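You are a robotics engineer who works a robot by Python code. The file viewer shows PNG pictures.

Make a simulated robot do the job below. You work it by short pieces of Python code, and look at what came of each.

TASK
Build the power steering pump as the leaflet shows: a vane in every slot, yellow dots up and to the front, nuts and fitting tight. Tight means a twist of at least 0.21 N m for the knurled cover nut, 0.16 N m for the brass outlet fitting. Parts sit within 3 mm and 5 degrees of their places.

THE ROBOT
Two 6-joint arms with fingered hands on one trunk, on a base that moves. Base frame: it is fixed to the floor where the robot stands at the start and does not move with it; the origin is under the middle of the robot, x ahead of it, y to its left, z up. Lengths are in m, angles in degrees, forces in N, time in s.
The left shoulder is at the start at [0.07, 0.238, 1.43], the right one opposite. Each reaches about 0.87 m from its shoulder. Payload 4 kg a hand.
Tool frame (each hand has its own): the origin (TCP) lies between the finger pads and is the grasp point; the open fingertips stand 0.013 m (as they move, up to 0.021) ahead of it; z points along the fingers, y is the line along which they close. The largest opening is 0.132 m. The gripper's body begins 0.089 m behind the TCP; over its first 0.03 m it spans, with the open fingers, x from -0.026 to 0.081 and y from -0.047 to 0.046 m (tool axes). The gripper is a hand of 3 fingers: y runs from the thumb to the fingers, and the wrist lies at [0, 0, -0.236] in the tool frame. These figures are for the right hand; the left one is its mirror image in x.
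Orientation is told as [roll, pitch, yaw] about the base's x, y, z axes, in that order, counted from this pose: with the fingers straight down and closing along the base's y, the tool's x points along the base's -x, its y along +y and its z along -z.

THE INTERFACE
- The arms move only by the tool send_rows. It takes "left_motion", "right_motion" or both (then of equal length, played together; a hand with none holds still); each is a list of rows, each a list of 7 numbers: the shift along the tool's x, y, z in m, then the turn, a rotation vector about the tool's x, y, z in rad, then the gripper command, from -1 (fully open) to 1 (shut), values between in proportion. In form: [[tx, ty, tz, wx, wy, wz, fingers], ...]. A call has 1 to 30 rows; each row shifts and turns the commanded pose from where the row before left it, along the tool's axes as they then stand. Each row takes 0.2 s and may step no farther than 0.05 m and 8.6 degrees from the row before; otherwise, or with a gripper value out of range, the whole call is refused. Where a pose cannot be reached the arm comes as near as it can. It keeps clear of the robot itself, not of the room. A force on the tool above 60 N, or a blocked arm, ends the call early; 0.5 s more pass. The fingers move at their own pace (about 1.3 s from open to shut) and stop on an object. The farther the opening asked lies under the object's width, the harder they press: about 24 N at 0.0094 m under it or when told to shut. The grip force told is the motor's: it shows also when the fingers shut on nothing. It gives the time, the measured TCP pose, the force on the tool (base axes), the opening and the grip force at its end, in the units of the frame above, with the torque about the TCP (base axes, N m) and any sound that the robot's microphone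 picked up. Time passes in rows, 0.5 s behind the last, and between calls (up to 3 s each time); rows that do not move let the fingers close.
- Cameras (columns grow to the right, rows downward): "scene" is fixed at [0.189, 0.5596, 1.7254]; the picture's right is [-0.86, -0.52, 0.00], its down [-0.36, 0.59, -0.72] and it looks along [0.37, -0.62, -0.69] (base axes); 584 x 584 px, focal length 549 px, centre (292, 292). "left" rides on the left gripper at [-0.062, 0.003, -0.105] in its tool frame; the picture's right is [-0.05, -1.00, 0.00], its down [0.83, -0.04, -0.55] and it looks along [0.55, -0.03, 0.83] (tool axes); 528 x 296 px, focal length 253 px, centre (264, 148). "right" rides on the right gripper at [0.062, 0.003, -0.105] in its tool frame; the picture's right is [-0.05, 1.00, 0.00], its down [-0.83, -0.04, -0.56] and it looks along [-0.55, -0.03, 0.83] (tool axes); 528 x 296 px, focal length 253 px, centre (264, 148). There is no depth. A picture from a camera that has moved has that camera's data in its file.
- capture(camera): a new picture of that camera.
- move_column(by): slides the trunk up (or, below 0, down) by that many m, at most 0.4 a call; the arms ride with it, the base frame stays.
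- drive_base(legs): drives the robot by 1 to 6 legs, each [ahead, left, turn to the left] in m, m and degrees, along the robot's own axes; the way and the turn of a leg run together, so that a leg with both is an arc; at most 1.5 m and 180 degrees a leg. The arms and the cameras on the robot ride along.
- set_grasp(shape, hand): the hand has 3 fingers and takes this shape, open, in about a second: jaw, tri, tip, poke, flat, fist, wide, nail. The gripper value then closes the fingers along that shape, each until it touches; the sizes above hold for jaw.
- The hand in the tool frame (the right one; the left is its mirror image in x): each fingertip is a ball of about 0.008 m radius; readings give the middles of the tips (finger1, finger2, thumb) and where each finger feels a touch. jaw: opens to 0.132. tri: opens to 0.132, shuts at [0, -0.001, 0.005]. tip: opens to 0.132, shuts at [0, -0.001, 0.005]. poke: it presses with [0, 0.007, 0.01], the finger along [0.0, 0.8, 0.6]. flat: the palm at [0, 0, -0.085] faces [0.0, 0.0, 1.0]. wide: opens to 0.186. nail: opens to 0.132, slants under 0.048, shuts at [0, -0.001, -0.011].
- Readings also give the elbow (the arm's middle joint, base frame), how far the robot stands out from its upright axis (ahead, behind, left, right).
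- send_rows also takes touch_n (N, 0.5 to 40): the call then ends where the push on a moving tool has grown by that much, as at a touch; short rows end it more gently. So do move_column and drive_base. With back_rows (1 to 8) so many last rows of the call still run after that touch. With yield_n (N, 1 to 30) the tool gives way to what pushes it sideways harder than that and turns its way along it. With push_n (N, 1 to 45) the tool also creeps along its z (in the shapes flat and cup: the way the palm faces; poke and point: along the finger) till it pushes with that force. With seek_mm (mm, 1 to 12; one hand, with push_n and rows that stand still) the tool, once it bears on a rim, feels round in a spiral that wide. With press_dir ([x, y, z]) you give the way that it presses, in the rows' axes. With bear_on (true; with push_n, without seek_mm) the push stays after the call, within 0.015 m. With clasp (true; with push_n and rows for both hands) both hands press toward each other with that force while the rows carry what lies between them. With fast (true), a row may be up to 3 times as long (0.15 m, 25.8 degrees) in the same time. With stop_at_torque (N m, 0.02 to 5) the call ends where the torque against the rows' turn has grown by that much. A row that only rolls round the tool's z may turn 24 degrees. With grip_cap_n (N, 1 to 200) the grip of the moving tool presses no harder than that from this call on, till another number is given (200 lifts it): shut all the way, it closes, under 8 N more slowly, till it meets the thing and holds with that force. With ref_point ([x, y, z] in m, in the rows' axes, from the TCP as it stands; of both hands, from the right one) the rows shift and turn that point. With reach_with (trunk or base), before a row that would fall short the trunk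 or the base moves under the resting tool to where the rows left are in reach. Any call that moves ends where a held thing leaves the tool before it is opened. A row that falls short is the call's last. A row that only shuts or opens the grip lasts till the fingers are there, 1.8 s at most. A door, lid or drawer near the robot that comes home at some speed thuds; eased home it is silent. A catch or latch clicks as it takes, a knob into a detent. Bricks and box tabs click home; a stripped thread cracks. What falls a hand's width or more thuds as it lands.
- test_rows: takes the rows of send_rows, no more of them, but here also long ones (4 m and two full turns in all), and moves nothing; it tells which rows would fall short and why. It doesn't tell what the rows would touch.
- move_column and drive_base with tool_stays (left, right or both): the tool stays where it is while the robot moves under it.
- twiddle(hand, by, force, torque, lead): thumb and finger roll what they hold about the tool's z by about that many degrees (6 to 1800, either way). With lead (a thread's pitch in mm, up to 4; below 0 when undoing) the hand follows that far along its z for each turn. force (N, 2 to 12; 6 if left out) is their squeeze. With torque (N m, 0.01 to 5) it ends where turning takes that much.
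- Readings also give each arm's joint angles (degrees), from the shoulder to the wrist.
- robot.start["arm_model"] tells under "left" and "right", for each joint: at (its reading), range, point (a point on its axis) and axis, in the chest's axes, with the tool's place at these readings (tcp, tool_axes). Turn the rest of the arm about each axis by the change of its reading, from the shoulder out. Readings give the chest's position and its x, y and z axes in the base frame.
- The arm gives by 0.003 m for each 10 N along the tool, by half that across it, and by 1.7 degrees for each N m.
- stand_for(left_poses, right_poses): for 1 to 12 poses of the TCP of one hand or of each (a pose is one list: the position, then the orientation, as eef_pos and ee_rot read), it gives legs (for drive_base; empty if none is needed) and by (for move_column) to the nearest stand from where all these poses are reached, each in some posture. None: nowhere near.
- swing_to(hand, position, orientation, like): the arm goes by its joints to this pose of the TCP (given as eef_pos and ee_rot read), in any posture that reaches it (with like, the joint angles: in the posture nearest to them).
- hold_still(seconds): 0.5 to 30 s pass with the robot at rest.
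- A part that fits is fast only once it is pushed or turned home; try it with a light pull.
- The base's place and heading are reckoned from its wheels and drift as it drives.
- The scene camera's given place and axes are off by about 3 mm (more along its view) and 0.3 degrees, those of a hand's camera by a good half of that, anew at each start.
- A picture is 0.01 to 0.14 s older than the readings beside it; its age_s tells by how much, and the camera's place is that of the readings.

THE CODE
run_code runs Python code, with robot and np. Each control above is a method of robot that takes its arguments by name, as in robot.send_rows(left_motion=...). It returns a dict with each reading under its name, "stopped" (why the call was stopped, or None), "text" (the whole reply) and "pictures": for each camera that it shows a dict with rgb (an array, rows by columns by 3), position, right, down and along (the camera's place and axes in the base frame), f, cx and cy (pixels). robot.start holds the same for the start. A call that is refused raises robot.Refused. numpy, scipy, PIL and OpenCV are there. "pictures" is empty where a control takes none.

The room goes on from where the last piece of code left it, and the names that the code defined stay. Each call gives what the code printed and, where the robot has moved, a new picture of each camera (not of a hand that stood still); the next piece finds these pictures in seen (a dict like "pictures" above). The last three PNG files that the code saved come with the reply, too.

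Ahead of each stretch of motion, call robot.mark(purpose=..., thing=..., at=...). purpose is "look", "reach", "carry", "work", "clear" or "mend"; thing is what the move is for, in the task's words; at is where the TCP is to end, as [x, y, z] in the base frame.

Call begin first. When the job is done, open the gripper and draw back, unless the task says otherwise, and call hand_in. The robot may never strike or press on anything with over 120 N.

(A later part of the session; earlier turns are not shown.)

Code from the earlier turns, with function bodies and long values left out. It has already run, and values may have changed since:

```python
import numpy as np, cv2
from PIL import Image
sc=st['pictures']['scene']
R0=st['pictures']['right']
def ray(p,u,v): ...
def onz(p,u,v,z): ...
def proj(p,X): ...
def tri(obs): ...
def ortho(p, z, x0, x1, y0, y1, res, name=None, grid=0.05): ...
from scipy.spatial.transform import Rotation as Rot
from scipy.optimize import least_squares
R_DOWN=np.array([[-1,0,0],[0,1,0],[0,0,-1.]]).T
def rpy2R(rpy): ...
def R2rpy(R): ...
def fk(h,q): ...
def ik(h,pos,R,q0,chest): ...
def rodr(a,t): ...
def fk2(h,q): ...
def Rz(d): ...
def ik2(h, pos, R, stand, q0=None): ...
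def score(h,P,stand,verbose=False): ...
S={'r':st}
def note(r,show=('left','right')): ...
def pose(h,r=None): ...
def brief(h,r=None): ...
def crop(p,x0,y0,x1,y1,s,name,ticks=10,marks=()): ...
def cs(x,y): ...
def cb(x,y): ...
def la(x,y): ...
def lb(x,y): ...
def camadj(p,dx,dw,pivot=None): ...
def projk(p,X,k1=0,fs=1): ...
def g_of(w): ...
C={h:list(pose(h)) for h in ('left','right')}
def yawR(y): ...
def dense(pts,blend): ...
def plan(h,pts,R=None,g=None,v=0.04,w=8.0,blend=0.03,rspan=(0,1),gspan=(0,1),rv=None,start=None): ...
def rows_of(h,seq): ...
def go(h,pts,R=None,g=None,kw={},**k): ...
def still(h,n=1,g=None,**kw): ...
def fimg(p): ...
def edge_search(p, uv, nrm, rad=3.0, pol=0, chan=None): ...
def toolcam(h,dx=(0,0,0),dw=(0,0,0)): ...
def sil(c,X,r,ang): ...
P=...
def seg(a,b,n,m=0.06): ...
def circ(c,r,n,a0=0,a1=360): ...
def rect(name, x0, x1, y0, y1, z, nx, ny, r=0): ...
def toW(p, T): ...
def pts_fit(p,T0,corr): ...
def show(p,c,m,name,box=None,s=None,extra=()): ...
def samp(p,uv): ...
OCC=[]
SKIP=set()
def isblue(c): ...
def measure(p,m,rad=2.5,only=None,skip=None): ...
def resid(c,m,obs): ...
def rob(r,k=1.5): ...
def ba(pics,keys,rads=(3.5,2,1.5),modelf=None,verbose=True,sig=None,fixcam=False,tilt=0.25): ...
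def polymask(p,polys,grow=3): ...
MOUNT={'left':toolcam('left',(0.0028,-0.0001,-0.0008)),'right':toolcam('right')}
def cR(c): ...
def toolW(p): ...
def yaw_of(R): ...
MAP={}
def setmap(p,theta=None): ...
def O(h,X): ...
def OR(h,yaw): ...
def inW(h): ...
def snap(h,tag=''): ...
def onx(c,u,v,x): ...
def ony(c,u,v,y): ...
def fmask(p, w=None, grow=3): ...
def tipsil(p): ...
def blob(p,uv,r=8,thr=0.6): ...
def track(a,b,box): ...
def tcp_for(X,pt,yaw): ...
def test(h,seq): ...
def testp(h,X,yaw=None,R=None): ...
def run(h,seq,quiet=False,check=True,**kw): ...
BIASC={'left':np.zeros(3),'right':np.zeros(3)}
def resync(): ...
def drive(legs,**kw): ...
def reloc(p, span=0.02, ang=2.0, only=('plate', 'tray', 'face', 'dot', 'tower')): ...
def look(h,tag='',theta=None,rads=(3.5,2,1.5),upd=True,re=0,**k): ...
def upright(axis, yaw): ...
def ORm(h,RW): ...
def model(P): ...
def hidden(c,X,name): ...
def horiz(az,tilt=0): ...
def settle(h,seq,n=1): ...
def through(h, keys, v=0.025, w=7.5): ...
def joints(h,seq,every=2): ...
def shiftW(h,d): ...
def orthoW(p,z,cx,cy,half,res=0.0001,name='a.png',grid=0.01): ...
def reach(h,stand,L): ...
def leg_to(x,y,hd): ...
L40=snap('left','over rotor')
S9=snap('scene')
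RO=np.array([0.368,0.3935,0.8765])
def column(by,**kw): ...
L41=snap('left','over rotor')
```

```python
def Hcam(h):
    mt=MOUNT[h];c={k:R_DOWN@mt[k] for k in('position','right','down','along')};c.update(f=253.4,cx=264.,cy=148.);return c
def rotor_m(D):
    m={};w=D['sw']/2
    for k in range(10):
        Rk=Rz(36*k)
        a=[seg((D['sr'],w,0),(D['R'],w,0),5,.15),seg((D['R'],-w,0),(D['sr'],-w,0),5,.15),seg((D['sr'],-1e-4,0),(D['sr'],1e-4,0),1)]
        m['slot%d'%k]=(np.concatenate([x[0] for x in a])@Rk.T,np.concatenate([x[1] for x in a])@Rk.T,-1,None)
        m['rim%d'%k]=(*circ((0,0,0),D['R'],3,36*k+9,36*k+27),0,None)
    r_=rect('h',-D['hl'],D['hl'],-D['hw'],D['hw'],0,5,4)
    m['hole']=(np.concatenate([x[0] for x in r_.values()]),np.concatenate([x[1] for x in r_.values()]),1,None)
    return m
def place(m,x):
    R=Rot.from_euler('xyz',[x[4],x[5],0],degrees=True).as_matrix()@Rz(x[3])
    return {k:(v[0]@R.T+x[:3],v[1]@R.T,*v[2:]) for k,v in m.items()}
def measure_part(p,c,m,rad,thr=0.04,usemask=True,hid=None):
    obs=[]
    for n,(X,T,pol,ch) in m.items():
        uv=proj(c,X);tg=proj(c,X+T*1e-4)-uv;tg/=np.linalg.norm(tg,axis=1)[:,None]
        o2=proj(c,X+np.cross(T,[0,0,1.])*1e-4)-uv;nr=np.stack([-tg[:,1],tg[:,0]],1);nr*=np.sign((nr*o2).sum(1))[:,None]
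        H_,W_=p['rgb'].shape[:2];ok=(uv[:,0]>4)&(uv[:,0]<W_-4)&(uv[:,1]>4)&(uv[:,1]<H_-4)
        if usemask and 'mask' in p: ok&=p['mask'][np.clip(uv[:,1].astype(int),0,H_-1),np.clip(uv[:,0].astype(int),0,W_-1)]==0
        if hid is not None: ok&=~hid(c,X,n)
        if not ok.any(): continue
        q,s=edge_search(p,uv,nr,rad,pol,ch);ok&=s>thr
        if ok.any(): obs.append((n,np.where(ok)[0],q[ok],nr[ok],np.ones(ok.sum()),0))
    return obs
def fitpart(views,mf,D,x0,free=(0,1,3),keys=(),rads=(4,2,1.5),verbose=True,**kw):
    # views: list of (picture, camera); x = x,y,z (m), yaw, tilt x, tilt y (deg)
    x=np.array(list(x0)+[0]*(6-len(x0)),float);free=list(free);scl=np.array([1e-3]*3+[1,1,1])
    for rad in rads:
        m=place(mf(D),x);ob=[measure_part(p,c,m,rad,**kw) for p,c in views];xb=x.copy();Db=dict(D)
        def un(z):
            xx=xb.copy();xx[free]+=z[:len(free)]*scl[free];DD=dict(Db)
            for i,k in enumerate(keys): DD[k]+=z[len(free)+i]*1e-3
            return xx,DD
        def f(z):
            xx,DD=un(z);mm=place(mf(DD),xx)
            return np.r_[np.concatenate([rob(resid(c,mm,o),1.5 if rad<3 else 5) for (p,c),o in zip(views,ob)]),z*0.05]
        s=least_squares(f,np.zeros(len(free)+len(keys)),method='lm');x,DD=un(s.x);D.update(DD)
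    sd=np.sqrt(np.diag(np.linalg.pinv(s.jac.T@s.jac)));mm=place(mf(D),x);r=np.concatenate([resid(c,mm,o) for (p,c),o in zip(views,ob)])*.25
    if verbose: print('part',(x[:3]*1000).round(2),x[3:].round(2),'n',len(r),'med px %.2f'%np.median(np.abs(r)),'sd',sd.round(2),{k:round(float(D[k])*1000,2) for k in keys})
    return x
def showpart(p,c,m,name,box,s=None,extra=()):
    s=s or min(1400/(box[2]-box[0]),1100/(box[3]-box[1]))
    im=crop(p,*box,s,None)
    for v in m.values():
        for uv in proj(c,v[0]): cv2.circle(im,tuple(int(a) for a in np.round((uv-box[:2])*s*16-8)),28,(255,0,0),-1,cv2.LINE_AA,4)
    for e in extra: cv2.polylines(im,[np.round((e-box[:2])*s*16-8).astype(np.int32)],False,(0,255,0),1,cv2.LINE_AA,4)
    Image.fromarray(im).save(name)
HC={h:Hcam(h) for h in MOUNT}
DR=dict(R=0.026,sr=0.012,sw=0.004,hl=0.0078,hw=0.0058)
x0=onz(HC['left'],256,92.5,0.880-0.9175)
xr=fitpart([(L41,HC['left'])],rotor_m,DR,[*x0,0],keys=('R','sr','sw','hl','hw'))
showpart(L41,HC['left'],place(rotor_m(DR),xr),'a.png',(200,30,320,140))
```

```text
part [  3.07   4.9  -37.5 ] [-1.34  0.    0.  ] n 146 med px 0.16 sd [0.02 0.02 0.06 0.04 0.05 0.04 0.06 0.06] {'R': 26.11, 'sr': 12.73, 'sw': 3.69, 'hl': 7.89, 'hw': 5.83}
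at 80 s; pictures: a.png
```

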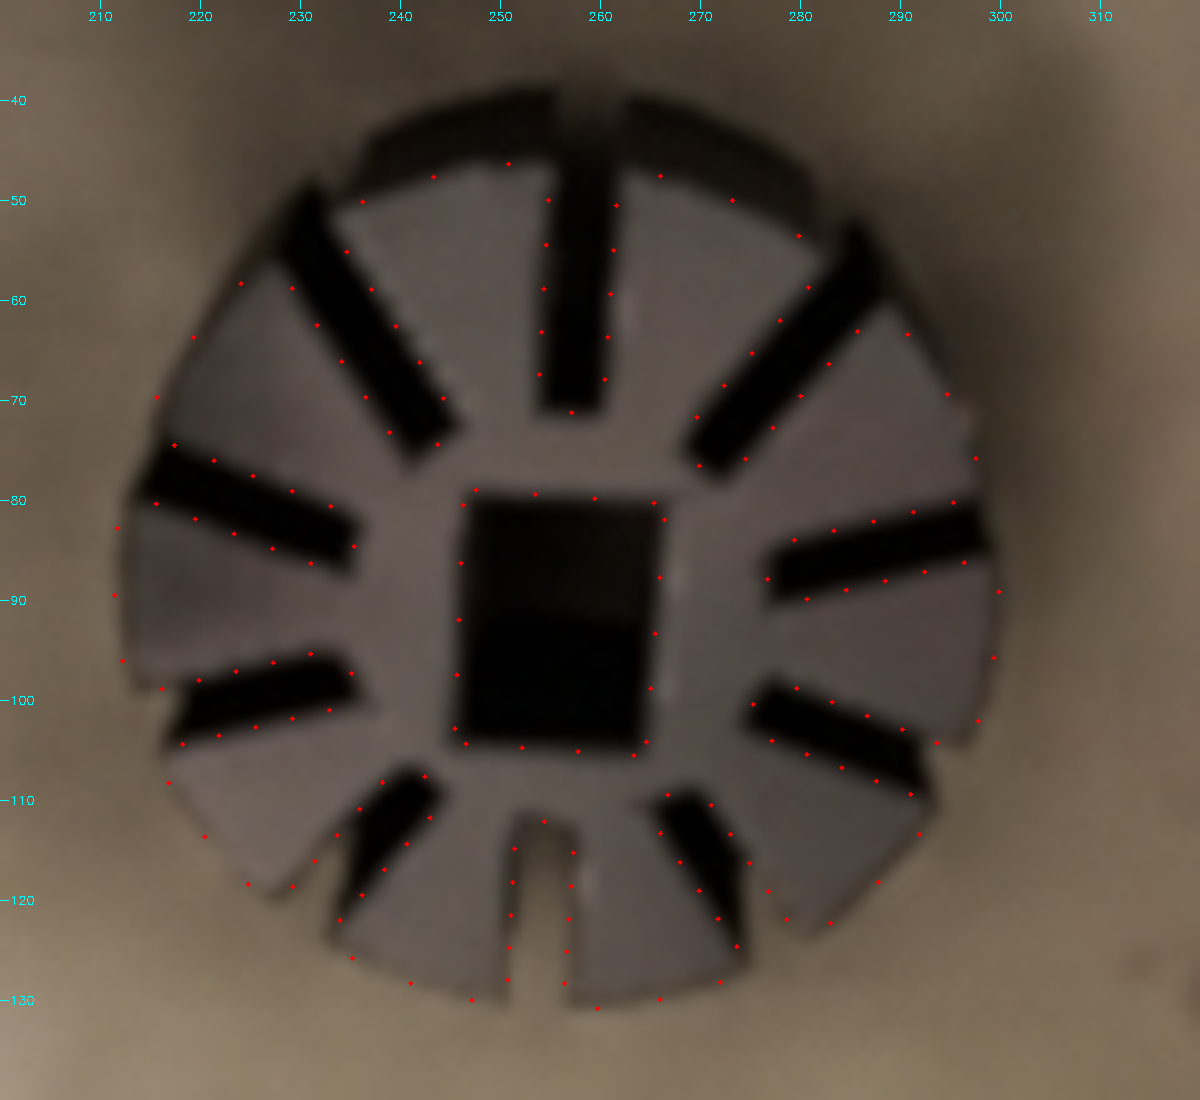

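```python
def Hmove(h,d): return C[h][0]+C[h][1]@R_DOWN@np.array(d,float)
t=Hmove('left',[xr[0],xr[1]+0.0008,xr[2]-0.0035]);Rt=Rz(xr[3])@C['left'][1]
r=run('left',settle('left',plan('left',[t+[0,0,0.022],t],Rt,v=0.015,rspan=(0,0.5))))
L42=snap('left','at rotor');fmask(L42)
xr2=fitpart([(L42,HC['left'])],rotor_m,DR,[0,-0.0008,0.0035,0],free=(0,1,2,3),rads=(5,2,1.5))
if np.hypot(xr2[0],xr2[1])<0.003:
    r=still('left',1,g=1.0,grip_cap_n=12);print(r['left_fingertips'],r.get('left_touch'))
    L43=snap('left','rotor gripped');fmask(L43)
    xr3=fitpart([(L43,HC['left'])],rotor_m,DR,xr2,free=(0,1,2,3),rads=(5,2,1.5))
    showpart(L43,HC['left'],place(rotor_m(DR),xr3),'a.png',(180,60,350,200))
```

```text
t 80.9 left [0.953  0.2695 0.8776] [0.0, 0.1, -39.6] F [-0.3, 0.3, 0.3] T [0.01, 0.0, -0.04] w 0.0678 g 0.0 stop: None
   meas-cmd mm [-1.8 -1.3  1.4] deg [0.06 0.08 0.36] q [42.2, 11.8, 0.0, 39.0, 8.7, -81.7, 40.9]
part [-1.02 -1.68  4.64] [-0.19  0.    0.  ] n 149 med px 0.26 sd [0.07 0.02 0.12 0.06] {}
t 82.4 left [0.9526 0.2696 0.8774] [0.0, 0.2, -39.7] F [-0.1, -0.1, 0.5] T [0.02, -0.02, -0.04] w 0.0451 g 12.4 stop: None
   meas-cmd mm [-2.2 -1.2  1.2] deg [0.13 0.15 0.26] q [42.1, 11.8, 0.0, 39.1, 8.7, -81.8, 40.9]
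[[-0.0121, 0.0301, 0.0053], [0.0112, 0.0299, 0.0052], [0.0, -0.0325, 0.0037]] [[-0.01, 0.0241, 0.0054], [0.01, 0.0243, 0.0048], [0.0, -0.0261, 0.0034]]
part [-0.55 -0.5   5.02] [-0.2  0.   0. ] n 125 med px 0.26 sd [0.08 0.02 0.13 0.06] {}
at 82 s; pictures: scene, left, a.png
```

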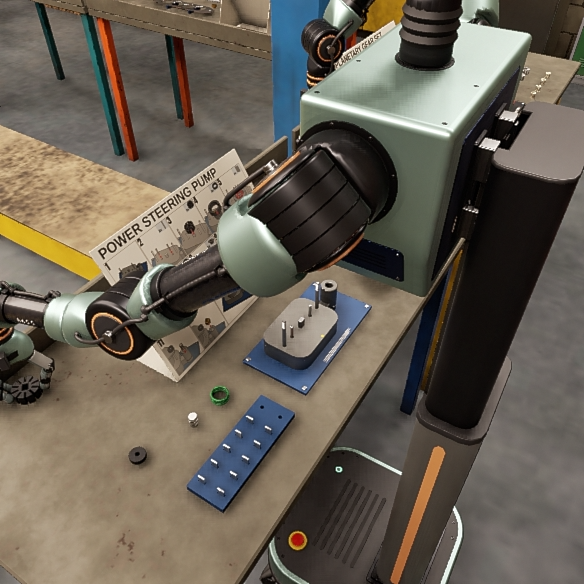

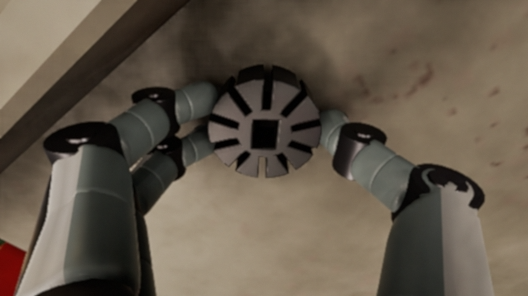

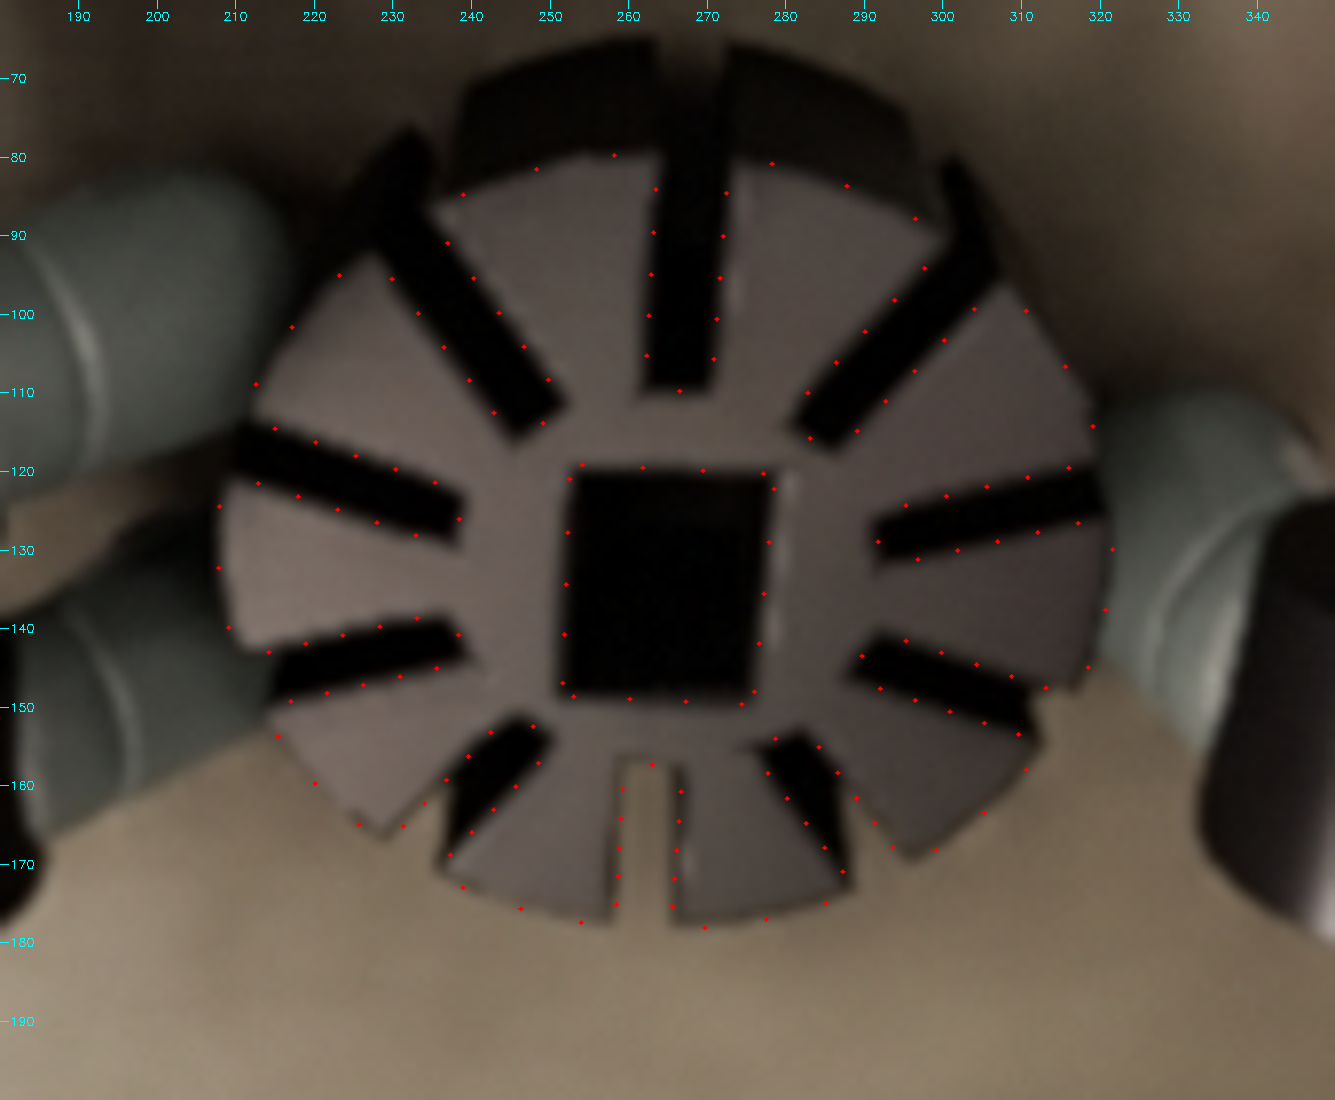

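```python
def rob2w(x,y,z):
    bx,by,bh=S['r']['robot x, y, heading'];return Rz(bh)@np.array([x,y,z])+[bx,by,0]
def w2rob(X,stand): return Rz(-stand[2])@(np.array(X)-[stand[0],stand[1],0])
robot.mark(purpose='carry',thing='rotor',at=list(O('left',(0,0.0012,0.923))))
r=column(0.088)
SA=(0.20,-0.29,-10)
pr=w2rob(O('left',(0,0.005,1.02)),SA);print(pr)
r=go('left',[rob2w(0.47,0.33,1.02),rob2w(*pr)],yawR(-91.7+10.2),blend=0.08)
r=drive([leg_to(*SA)]);print(r.get('left_touch'))
L44=snap('left','rotor over pump');fmask(L44)
def addmask(p,polys):
    mk=p['mask']
    for pl in polys: cv2.fillPoly(mk,[np.int32(cv2.convexHull(np.int32(pl)))],1)
def cylmask(p,x,R,h): addmask(p,[np.r_[proj(HC[p['cam']],circ(x[:3],R+0.003,40)[0]),proj(HC[p['cam']],circ(np.array(x[:3])-[0,0,h],R+0.003,40)[0])]])
xr4=fitpart([(L44,HC['left'])],rotor_m,DR,xr3,free=(0,1,2,3))
cylmask(L44,xr4,0.026,0.02);L44['skip']=set(SKIP);reloc(L44,0.015);ba([L44],[]);setmap(L44)
show(L44,L44['W'],model(P),'a.png');
```

```text
chest [0.3494, -0.0896, 1.4868] [-0.933, 0.007] stop None
    left [0.9535 0.2703 0.9635] [-1.3 -0.5 -0.7]
    right [ 0.7096 -0.4197  1.1968] [ 1.2 -0.9 -1.8]
[0.333  0.2418 1.0207]
t 86.3 left [0.6696 0.1506 1.0216] [0.2, 0.1, -81.5] F [-0.1, -0.1, -3.2] T [0.0, 0.02, 0.0] w 0.0444 g 12.0 stop: None
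   meas-cmd mm [-4.  -2.5  0.9] deg [ 0.13 -0.18 -0.  ] q [-14.5, 0.7, 0.0, 126.3, 0.6, -111.5, 8.7]
base [0.203, -0.2902, -10.4] chest [0.2018, -0.2905, 1.4858] stop None
t 88.7 left [ 0.5641 -0.1126  1.0213] [0.1, 0.3, -92.1] F [-1.0, -0.4, -3.1] T [0.0, 0.0, 0.0] w 0.0444 g 12.3 stop: None
t 88.7 right [ 0.4961 -0.6812  1.1981] [0.1, 0.1, -10.4] F [0.1, 0.0, -0.6] T [-0.01, 0.0, 0.03] w 0.132 g 0.1 stop: None
[[-0.0096, 0.0238, 0.0061], [0.0103, 0.0254, 0.0051], [0.0, -0.0251, 0.0034]]
part [ 0.14 -0.3   5.55] [-0.07  0.    0.  ] n 123 med px 0.38 sd [0.11 0.03 0.18 0.07] {}
reloc [ 7.4294 -0.002   0.002   0.5   ]
rotor over pump n 187 med px 0.14 pos [  -5.64  -56.12 1125.46] d [-0.1 -0.3 -0.6] rot [ 0.17 -0.   -0.08] sd [0.33 0.17 0.15]
tool in W [  -8.29    3.95 1020.15] [  0.1    0.47 -90.05] map -2.05 [ 572.24 -116.84    1.15]
at 89 s; pictures: scene, right, left, a.png
```

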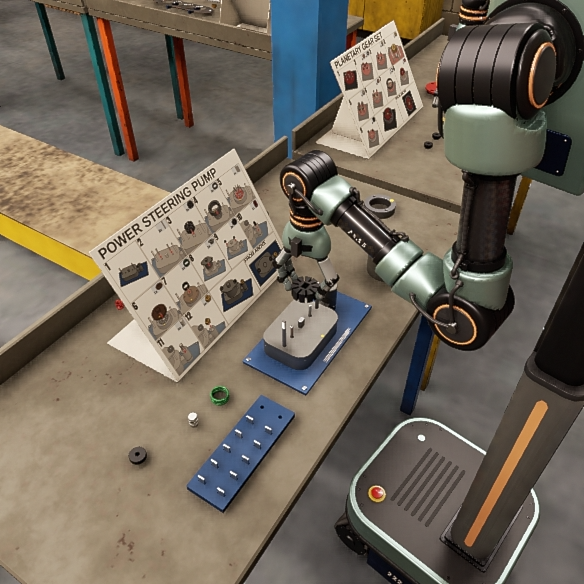

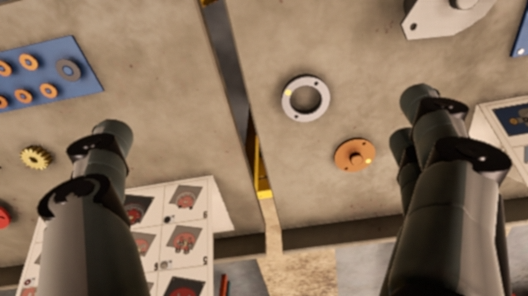

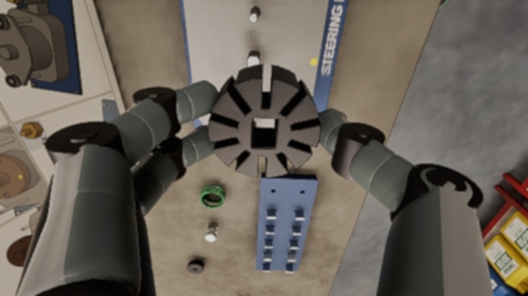

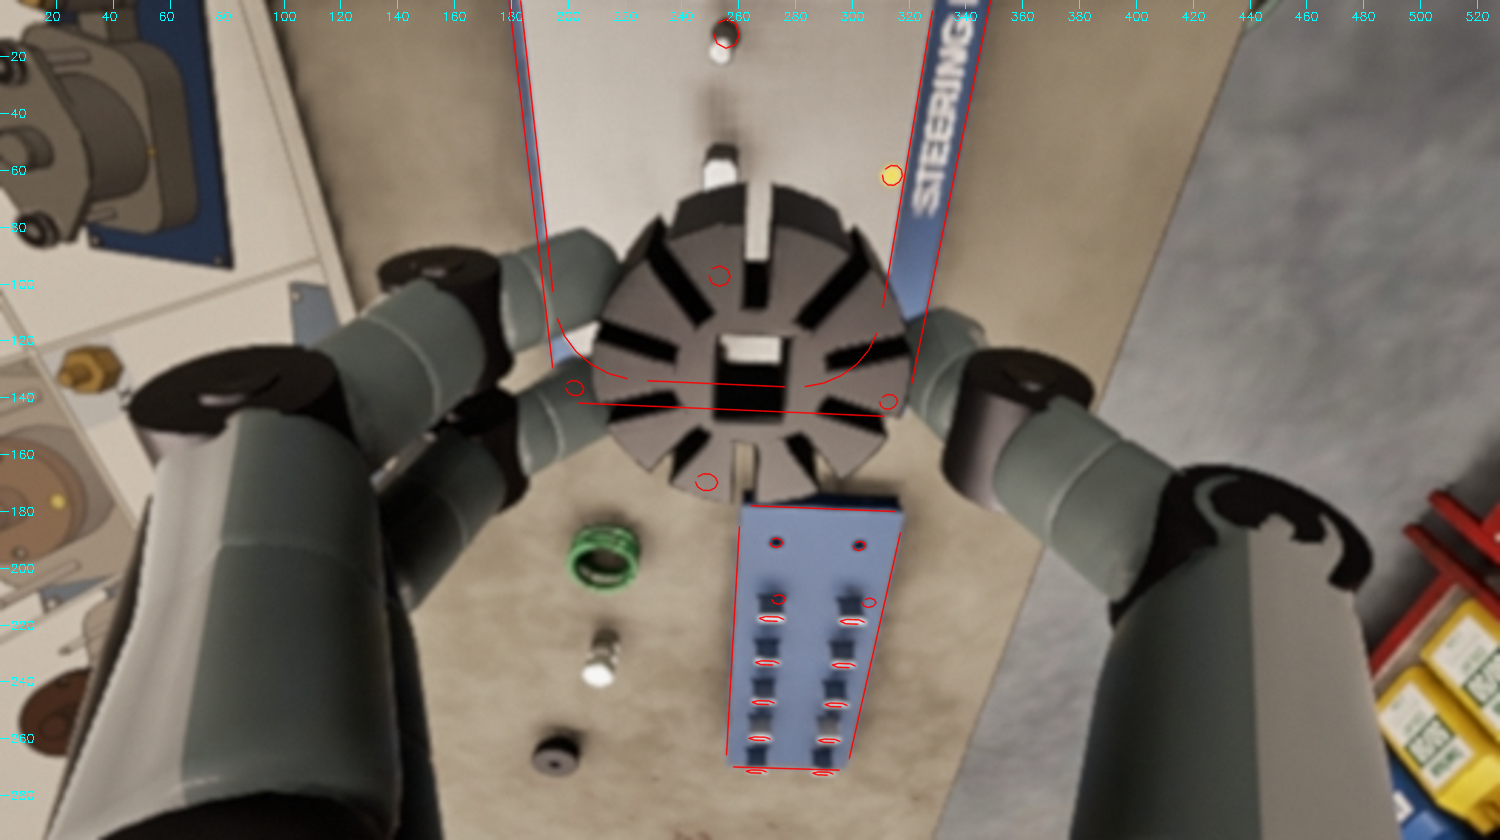

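```python
fmask(L44);xr4=fitpart([(L44,HC['left'])],rotor_m,DR,xr3,free=(0,1,2,3,4,5))
R4=snap('right','A2')
def partR(x): return Rot.from_euler('xyz',[x[4],x[5],0],degrees=True).as_matrix()@Rz(x[3])
def tool_for(x,Xw,yaw,pt=(0,0,0),level=True):
    # tool pose in W that puts the part point pt (part frame) at Xw with the part level at this yaw
    Rp=partR(x) if level else Rz(x[3]);RHw=Rz(yaw)@Rp.T
    return np.array(Xw)-RHw@(x[:3]+partR(x)@np.array(pt)),RHw@R_DOWN
def partW(p,x,pt=(0,0,0)):
    tp,tR=toolW(p);RHw=tR@R_DOWN;Rw=RHw@partR(x);return tp+RHw@(x[:3]+partR(x)@np.array(pt)),Rot.from_matrix(Rw).as_euler('xyz',degrees=True)
PC=np.array([P['cx'],P['cy'],0])
t,Rw=tool_for(xr4,PC+[0,0,0.932],-90,(0,0,-0.02));print(t,R2rpy(Rw))
r=run('left',settle('left',plan('left',[O('left',t+[0,0,0.03]),O('left',t)],ORm('left',Rw),v=0.02,rspan=(0,0.6))))
L45=snap('left','rotor over shaft');fmask(L45)
xr5=fitpart([(L45,HC['left'])],rotor_m,DR,xr4,free=(0,1,2,3,4,5))
cylmask(L45,xr5,0.026,0.02);L45['skip']=set(SKIP);ba([L45],[]);setmap(L45)
print(partW(L45,xr5,(0,0,-0.02)),PC)
show(L45,L45['W'],model(P),'a.png',(130,0,400,296));
```

```text
part [-0.58 -0.35  4.37] [-0.08 -0.29  1.42] n 120 med px 0.33 sd [0.13 0.03 0.23 0.09 0.24 0.25] {}
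[0.0004 0.0005 0.9476] [  0.2917  -1.4242 -89.9271]
t 90.1 left [ 0.575  -0.114   0.9485] [0.2, -1.6, -92.0] F [0.2, 0.4, -1.7] T [-0.02, -0.03, 0.03] w 0.0444 g 12.1 stop: None
   meas-cmd mm [ 2.4  2.3 -0.3] deg [-0.17  0.1  -0.03] q [-15.4, 2.0, 0.0, 113.6, 3.5, -97.5, 9.4]
part [-0.6  -0.27  4.32] [ 0.26 -0.82  0.64] n 124 med px 0.38 sd [0.12 0.03 0.21 0.09 0.22 0.24] {}
rotor over shaft n 124 med px 0.11 pos [   4.02  -54.23 1054.65] d [ 1.1  1.5 -0.4] rot [ 0.12 -0.07 -0.08] sd [0.11 0.13 0.09]
tool in W [  1.64   2.23 947.35] [  0.27  -1.48 -90.03] map -1.94 [ 570.91 -118.51    1.45]
(array([0.0012, 0.0026, 0.9317]), array([ -0.5567,  -0.8298, -89.7736])) [-0.      0.0012  0.    ]
at 90 s; pictures: scene, left, a.png
```

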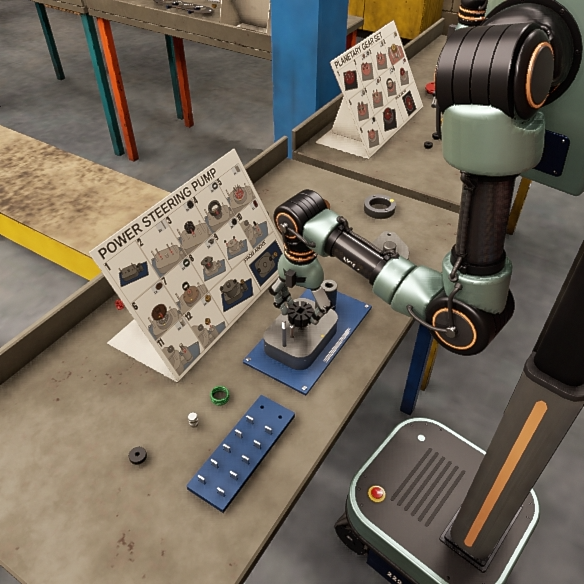

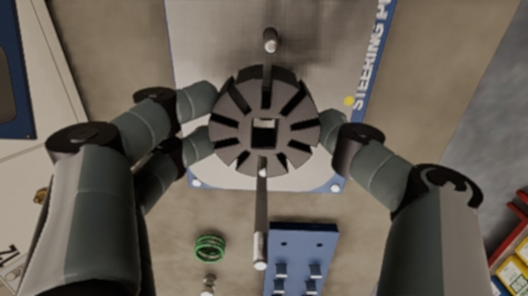

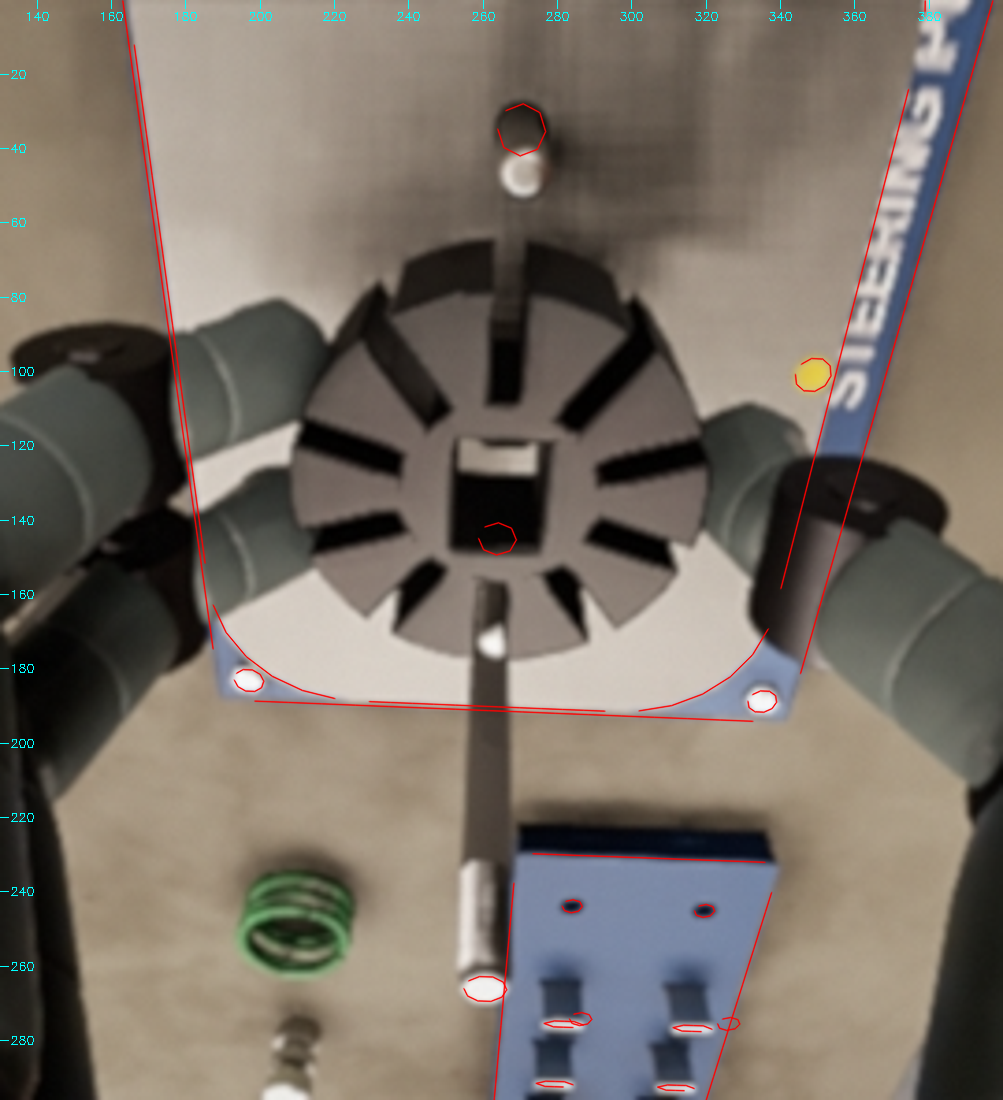

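```python
xm=(xr4+xr5)/2;xm[4:]*=0.7
t,Rw=tool_for(xm,PC+[0,0,0.9295],-90,(0,0,-0.02))
r=run('left',settle('left',plan('left',[O('left',t)],ORm('left',Rw))))
L46=snap('left','rotor at shaft');L46['mask']=L45['mask'];L46['skip']=set(SKIP);ba([L46],[])
b,ang=partW(L46,xm,(0,0,-0.02));print(b,ang)
if np.linalg.norm((b-PC)[:2])<0.0012:
    d=np.r_[(PC-b)[:2]*0.8,0]
    r=go('left',[shiftW('left',d+[0,0,-0.0015]),shiftW('left',d+[0,0,-0.026])],v=0.004,blend=0.001,kw=dict(touch_n=3))
    L47=snap('left','rotor down');L47['mask']=L45['mask'];L47['skip']=set(SKIP);ba([L47],[])
    print(partW(L47,xm,(0,0,-0.02)));show(L47,L47['W'],model(P),'a.png',(130,0,400,296));
```

```text
t 90.7 left [ 0.5719 -0.117   0.9475] [0.4, -0.9, -91.9] F [0.1, 0.0, -2.1] T [0.01, 0.02, 0.0] w 0.0444 g 12.1 stop: None
   meas-cmd mm [0.6 1.  0.9] deg [-0.18 -0.01  0.13] q [-15.7, 0.6, 0.0, 113.6, 1.5, -97.3, 8.7]
rotor at shaft n 127 med px 0.12 pos [   2.13  -58.24 1052.69] d [-0.4 -1.3  0.8] rot [ 0.17 -0.02 -0.12] sd [0.12 0.14 0.09]
[-0.0002  0.0003  0.9305] [  0.0282  -0.007  -89.9927]
t 92.9 left [ 0.572  -0.1153  0.9257] [0.4, -0.9, -91.9] F [0.6, 1.3, -1.5] T [0.02, 0.01, 0.01] w 0.0443 g 11.9 stop: stopped in row 8 (left hand): the force on the tool changed by as much as was asked; the commanded pose now lies on the row's line, as far along as the tool got
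   meas-cmd mm [0.9 1.1 0.4] deg [-0.18 -0.01  0.13] q [-15.7, 0.7, 0.0, 109.7, 1.5, -93.3, 8.7]
    ["stopped in row 8 (left hand): the force on the tool changed by as much as was asked; the commanded pose now lies on the row's line, as far along as the tool got"]
rotor down n 73 med px 0.11 pos [   2.33  -56.9  1030.12] d [ 0.  -1.5 -0.5] rot [ 0.14  0.1  -0.06] sd [0.3  0.27 0.13]
(array([-0.0004,  0.0015,  0.9079]), array([ -0.0902,  -0.0347, -89.9297]))
at 93 s; pictures: scene, left, a.png
```

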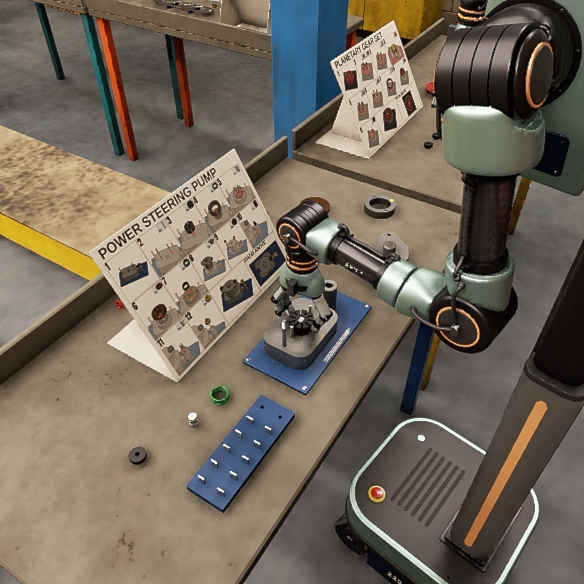

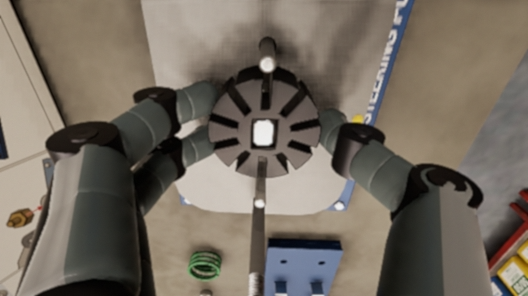

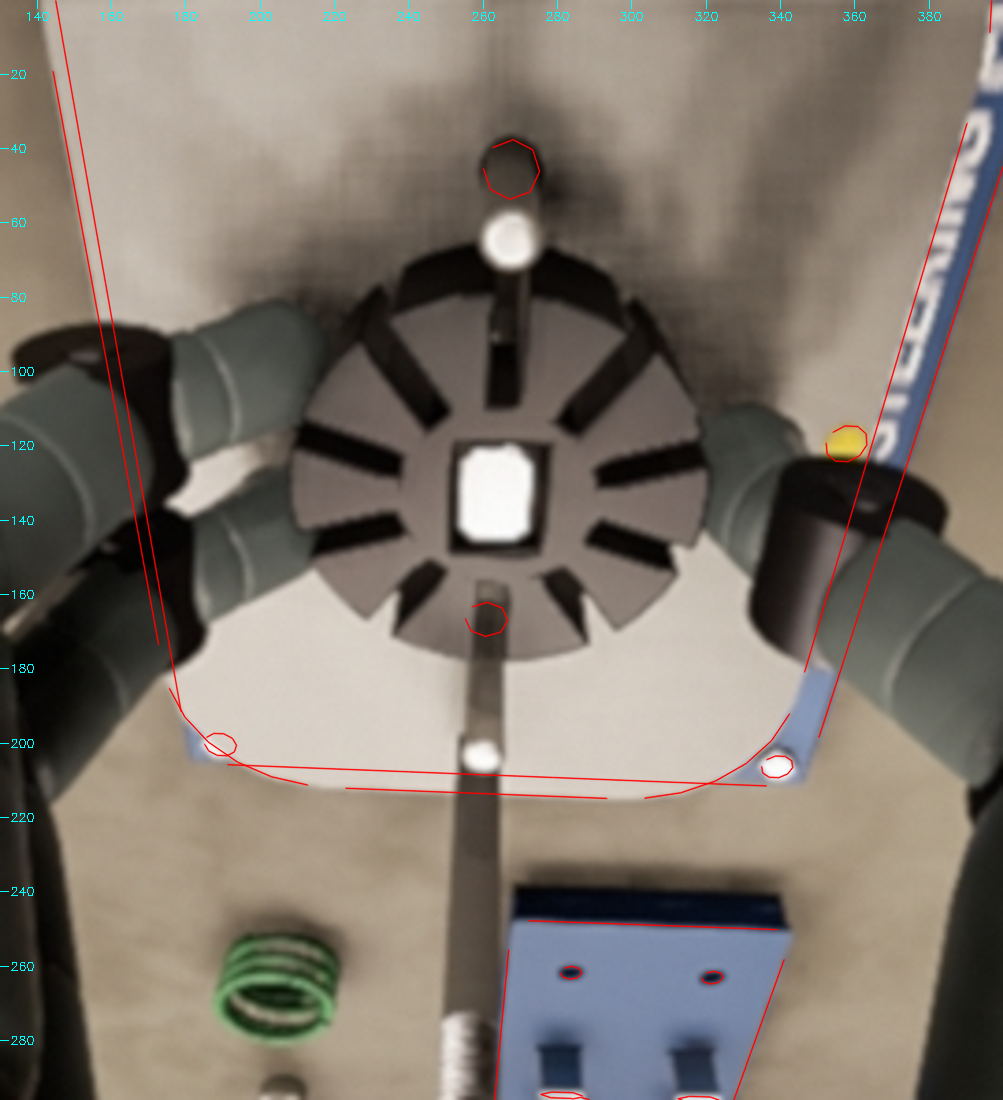

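```python
robot.mark(purpose='clear',thing='rotor',at=list(C['left'][0]+[0,0,0.1]))
c=C['left'][0];Rc=C['left'][1]
r=run('left',[(c,Rc,g_of(0.066))]*2+[(p_,R_,g_of(0.066)) for p_,R_,g_ in plan('left',[c+[0,0,0.10]],OR('left',-90),v=0.035,rspan=(0.3,1))])
L48=look('left','rotor placed');OCC.append(('rotor',0,0.0012,0.026,0.9,0.9275))
xw=fitpart([(L48,L48['W'])],rotor_m,DR,[0,0.0012,0.9275,-90],free=(0,1,3),keys=('R','sr','sw'),hid=lambda c,X,n:hidden(c,X,'rotor'))
showpart(L48,L48['W'],place(rotor_m(DR),xw),'a.png',(215,20,315,120))
MAP['right']=(MAP['left'][0],MAP['left'][1]+(C['right'][0]-pose('right')[0])-BIASC['left']*-1)
R5=snap('right','ring far');R5['mask']=R0['mask']
orthoW(sc,0.880,0.07,-0.50,0.07,res=0.00015,name='b.png');orthoW(R5,0.880,0.07,-0.50,0.07,res=0.00015,name='c.png');
```

```text
t 95.4 left [ 0.571  -0.1162  1.0268] [0.3, -0.1, -91.9] F [-0.1, -0.2, 0.1] T [-0.02, 0.02, 0.01] w 0.0656 g 0.1 stop: None
   meas-cmd mm [-0.1  0.2  1.5] deg [-0.11 -0.3   0.04] q [-13.1, -0.6, 0.0, 125.9, -0.6, -112.6, 8.1]
rotor placed n 268 med px 0.14 pos [   1.49  -59.89 1129.59] d [-1.  -3.  -0.2] rot [ 0.29  0.16 -0.01] sd [0.18 0.12 0.12]
tool in W [  -1.19   -0.33 1023.98] [  0.14   0.19 -89.97] map -1.97 [ 572.28 -116.07    1.35]
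part [ -0.27   1.51 927.5 ] [-89.94   0.     0.  ] n 143 med px 0.17 sd [0.03 0.03 0.08 0.05 0.07 0.05] {'R': 25.98, 'sr': 12.53, 'sw': 3.97}
at 95 s; pictures: scene, left, a.png, b.png, c.png
```

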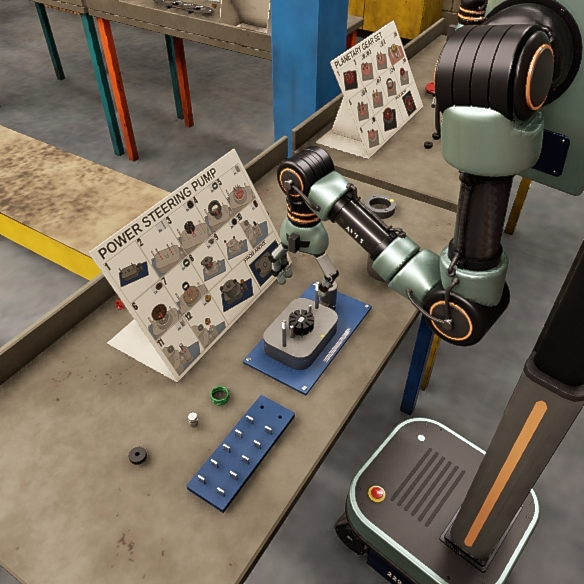

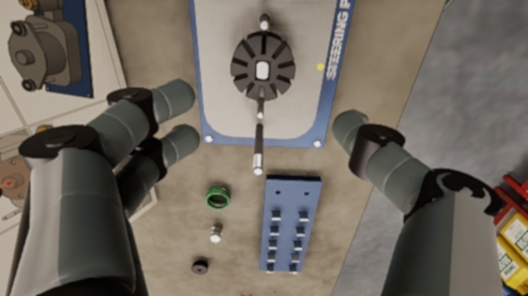

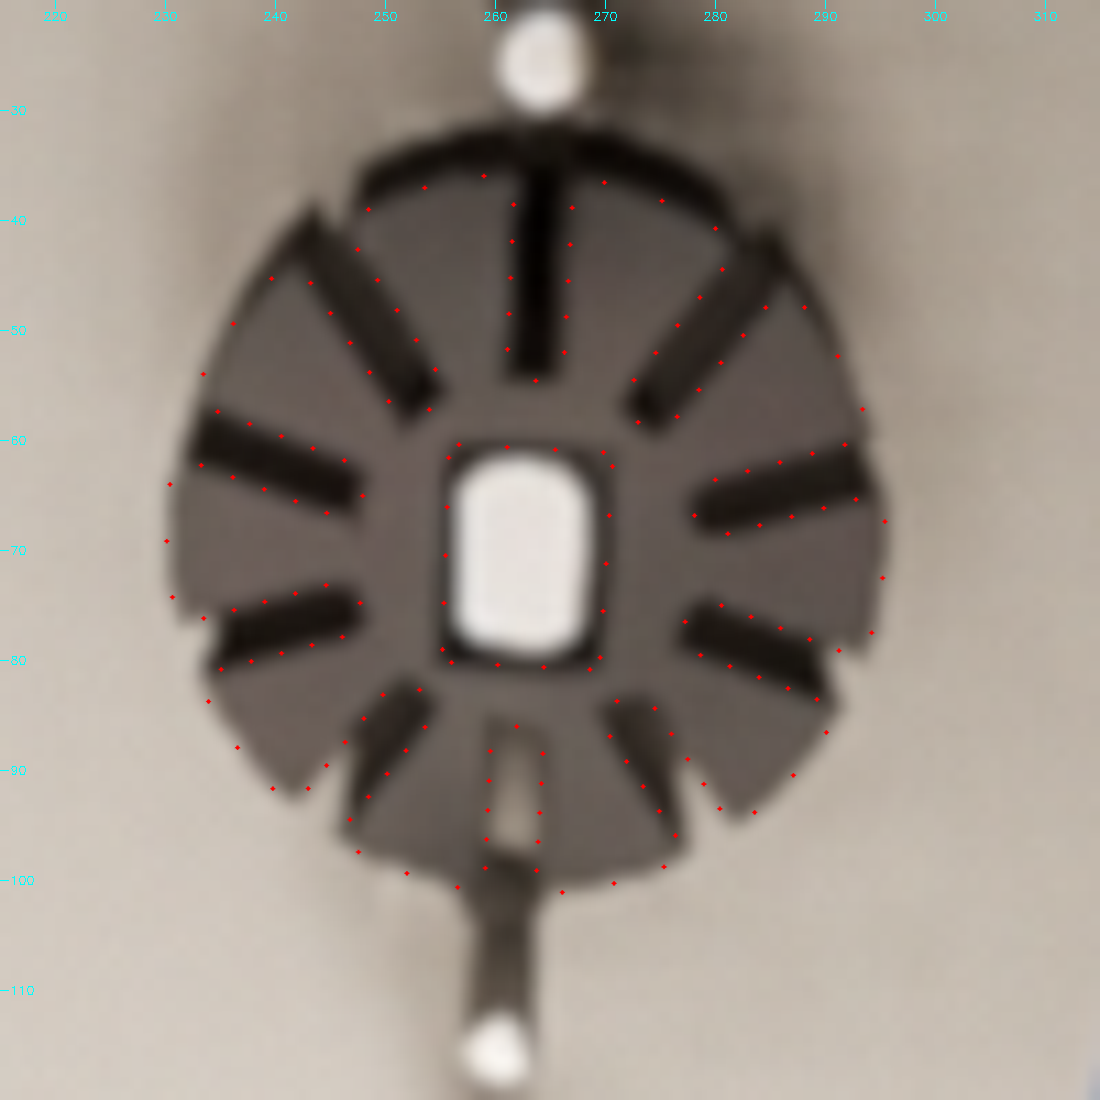

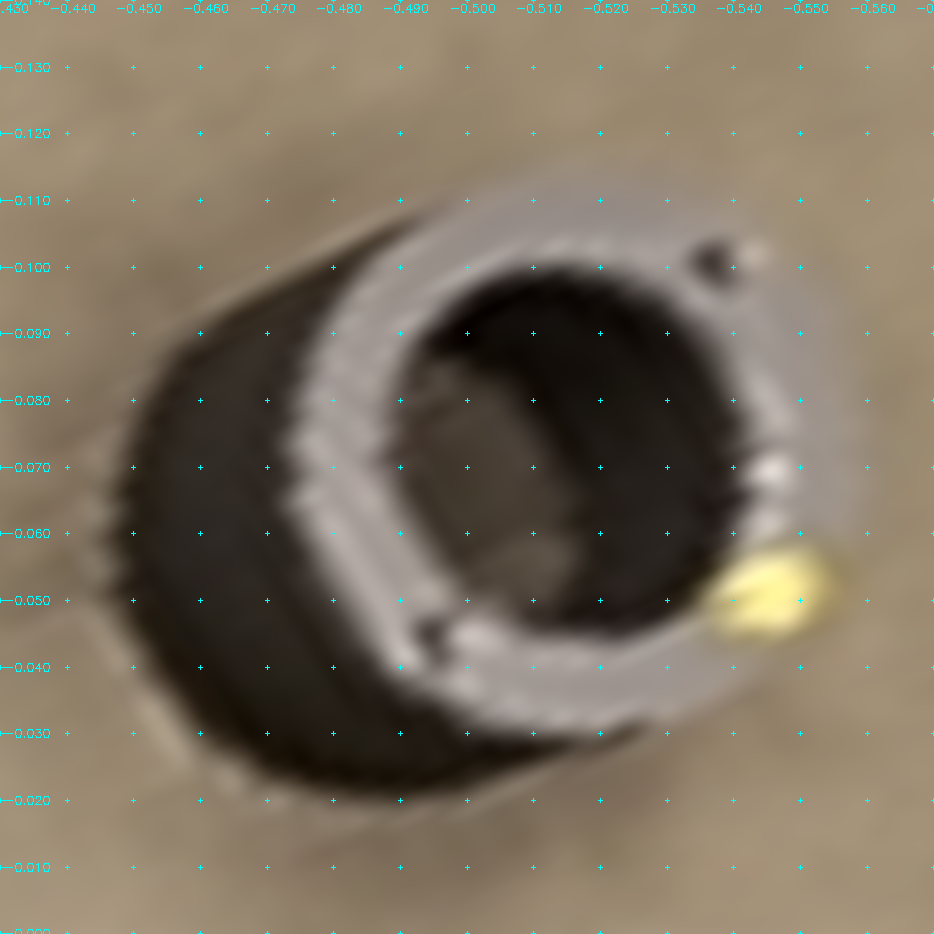

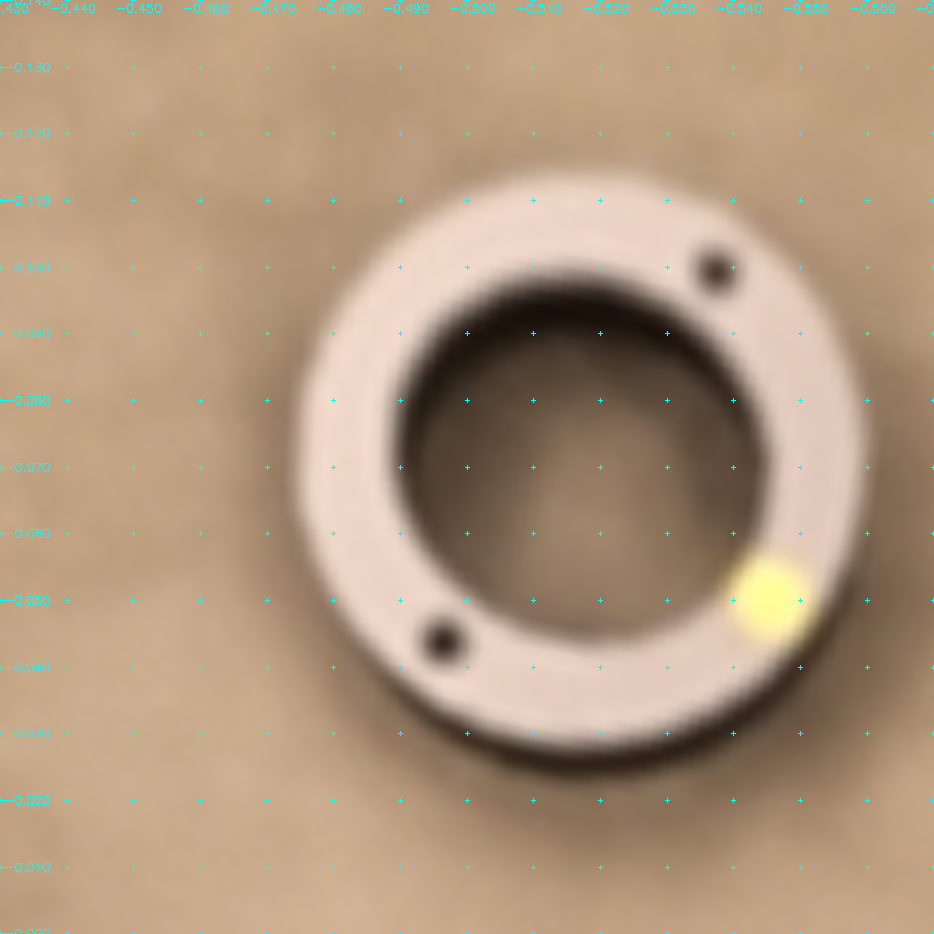

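```python
RG=np.array([0.072,-0.517,0.8765])
tgt=O('right',RG+[0,0,0.10]);print(tgt,S['r']['right_joint angles'])
seq=plan('right',[tgt],OR('right',-36.5),g_of(0.105))
print(test('right',seq));joints('right',seq,1)
reach('right',(0.202,-0.29,-10.4,1.486),[('ring',RG,-36.5),('hi',RG+[0,0,0.1],-36.5),('hi',RG+[0,0,0.15],-36.5)])
```

```text
[ 0.6265 -0.6363  0.979 ] [-27.1, 132.5, 0.0, 132.9, -78.7, 42.0, 138.5]
right hand would fall short: row 2, 3, 4, 5, 6, 7, 8 (row 2: joint 2 at its end (1 is at the shoulder); short by 0.008 m and 1.0 degrees; another posture of the arm reaches the last pose; with reach_with the robot looks for a place from which the rows are in reach)
right fingertips at the last pose, as now bent (base frame): [[0.663, -0.569, 0.975], [0.682, -0.584, 0.975], [0.58, -0.693, 0.976]]
[ 0.505 -0.678  1.182] [-32. 138.   0. 131. -77.  35. 141.] 0.0 wrist [ 0.506 -0.678  1.419] elbow [ 0.34 -0.77  1.67]
[ 0.524 -0.672  1.151] [-42. 149.   0. 126. -72.  24. 145.] 0.0 wrist [ 0.524 -0.672  1.388] elbow [ 0.4  -0.73  1.67]
[ 0.543 -0.665  1.12 ] [-50. 157.   0. 121. -65.  16. 146.] 0.0 wrist [ 0.543 -0.665  1.356] elbow [ 0.45 -0.7   1.66]
[ 0.561 -0.659  1.089] [-57. 163.   0. 115. -54.  12. 143.] 0.0 wrist [ 0.562 -0.659  1.325] elbow [ 0.48 -0.68  1.63]
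[ 0.58  -0.652  1.057] [-63. 168.   0. 109. -37.   9. 134.] 0.0 wrist [ 0.58  -0.653  1.294] elbow [ 0.5  -0.65  1.6 ]
[ 0.599 -0.646  1.026] [-70. 171.   0. 102. -20.   9. 124.] 0.2 wrist [ 0.599 -0.646  1.262] elbow [ 0.52 -0.64  1.57]
[ 0.617 -0.64   0.995] [-76. 174.   0.  94.  -8.  10. 118.] 0.1 wrist [ 0.617 -0.64   1.231] elbow [ 0.53 -0.62  1.54]
[ 0.626 -0.636  0.979] [-79. 175.   0.  90.  -5.  11. 118.] 0.0 wrist [ 0.627 -0.636  1.215] elbow [ 0.54 -0.62  1.52]
    ring [ 13.   3.   0.  70.   3. -83. -63.] 0.0 elbow [ 0.32 -0.57  1.18]
    hi [  12.    4.    0.   89.    4. -102.  -62.] 0.0 elbow [ 0.32 -0.58  1.18]
    hi [  14.    5.    0.   96.    5. -110.  -62.] 0.0 elbow [ 0.32 -0.58  1.18]
at 95 s; pictures: scene
```

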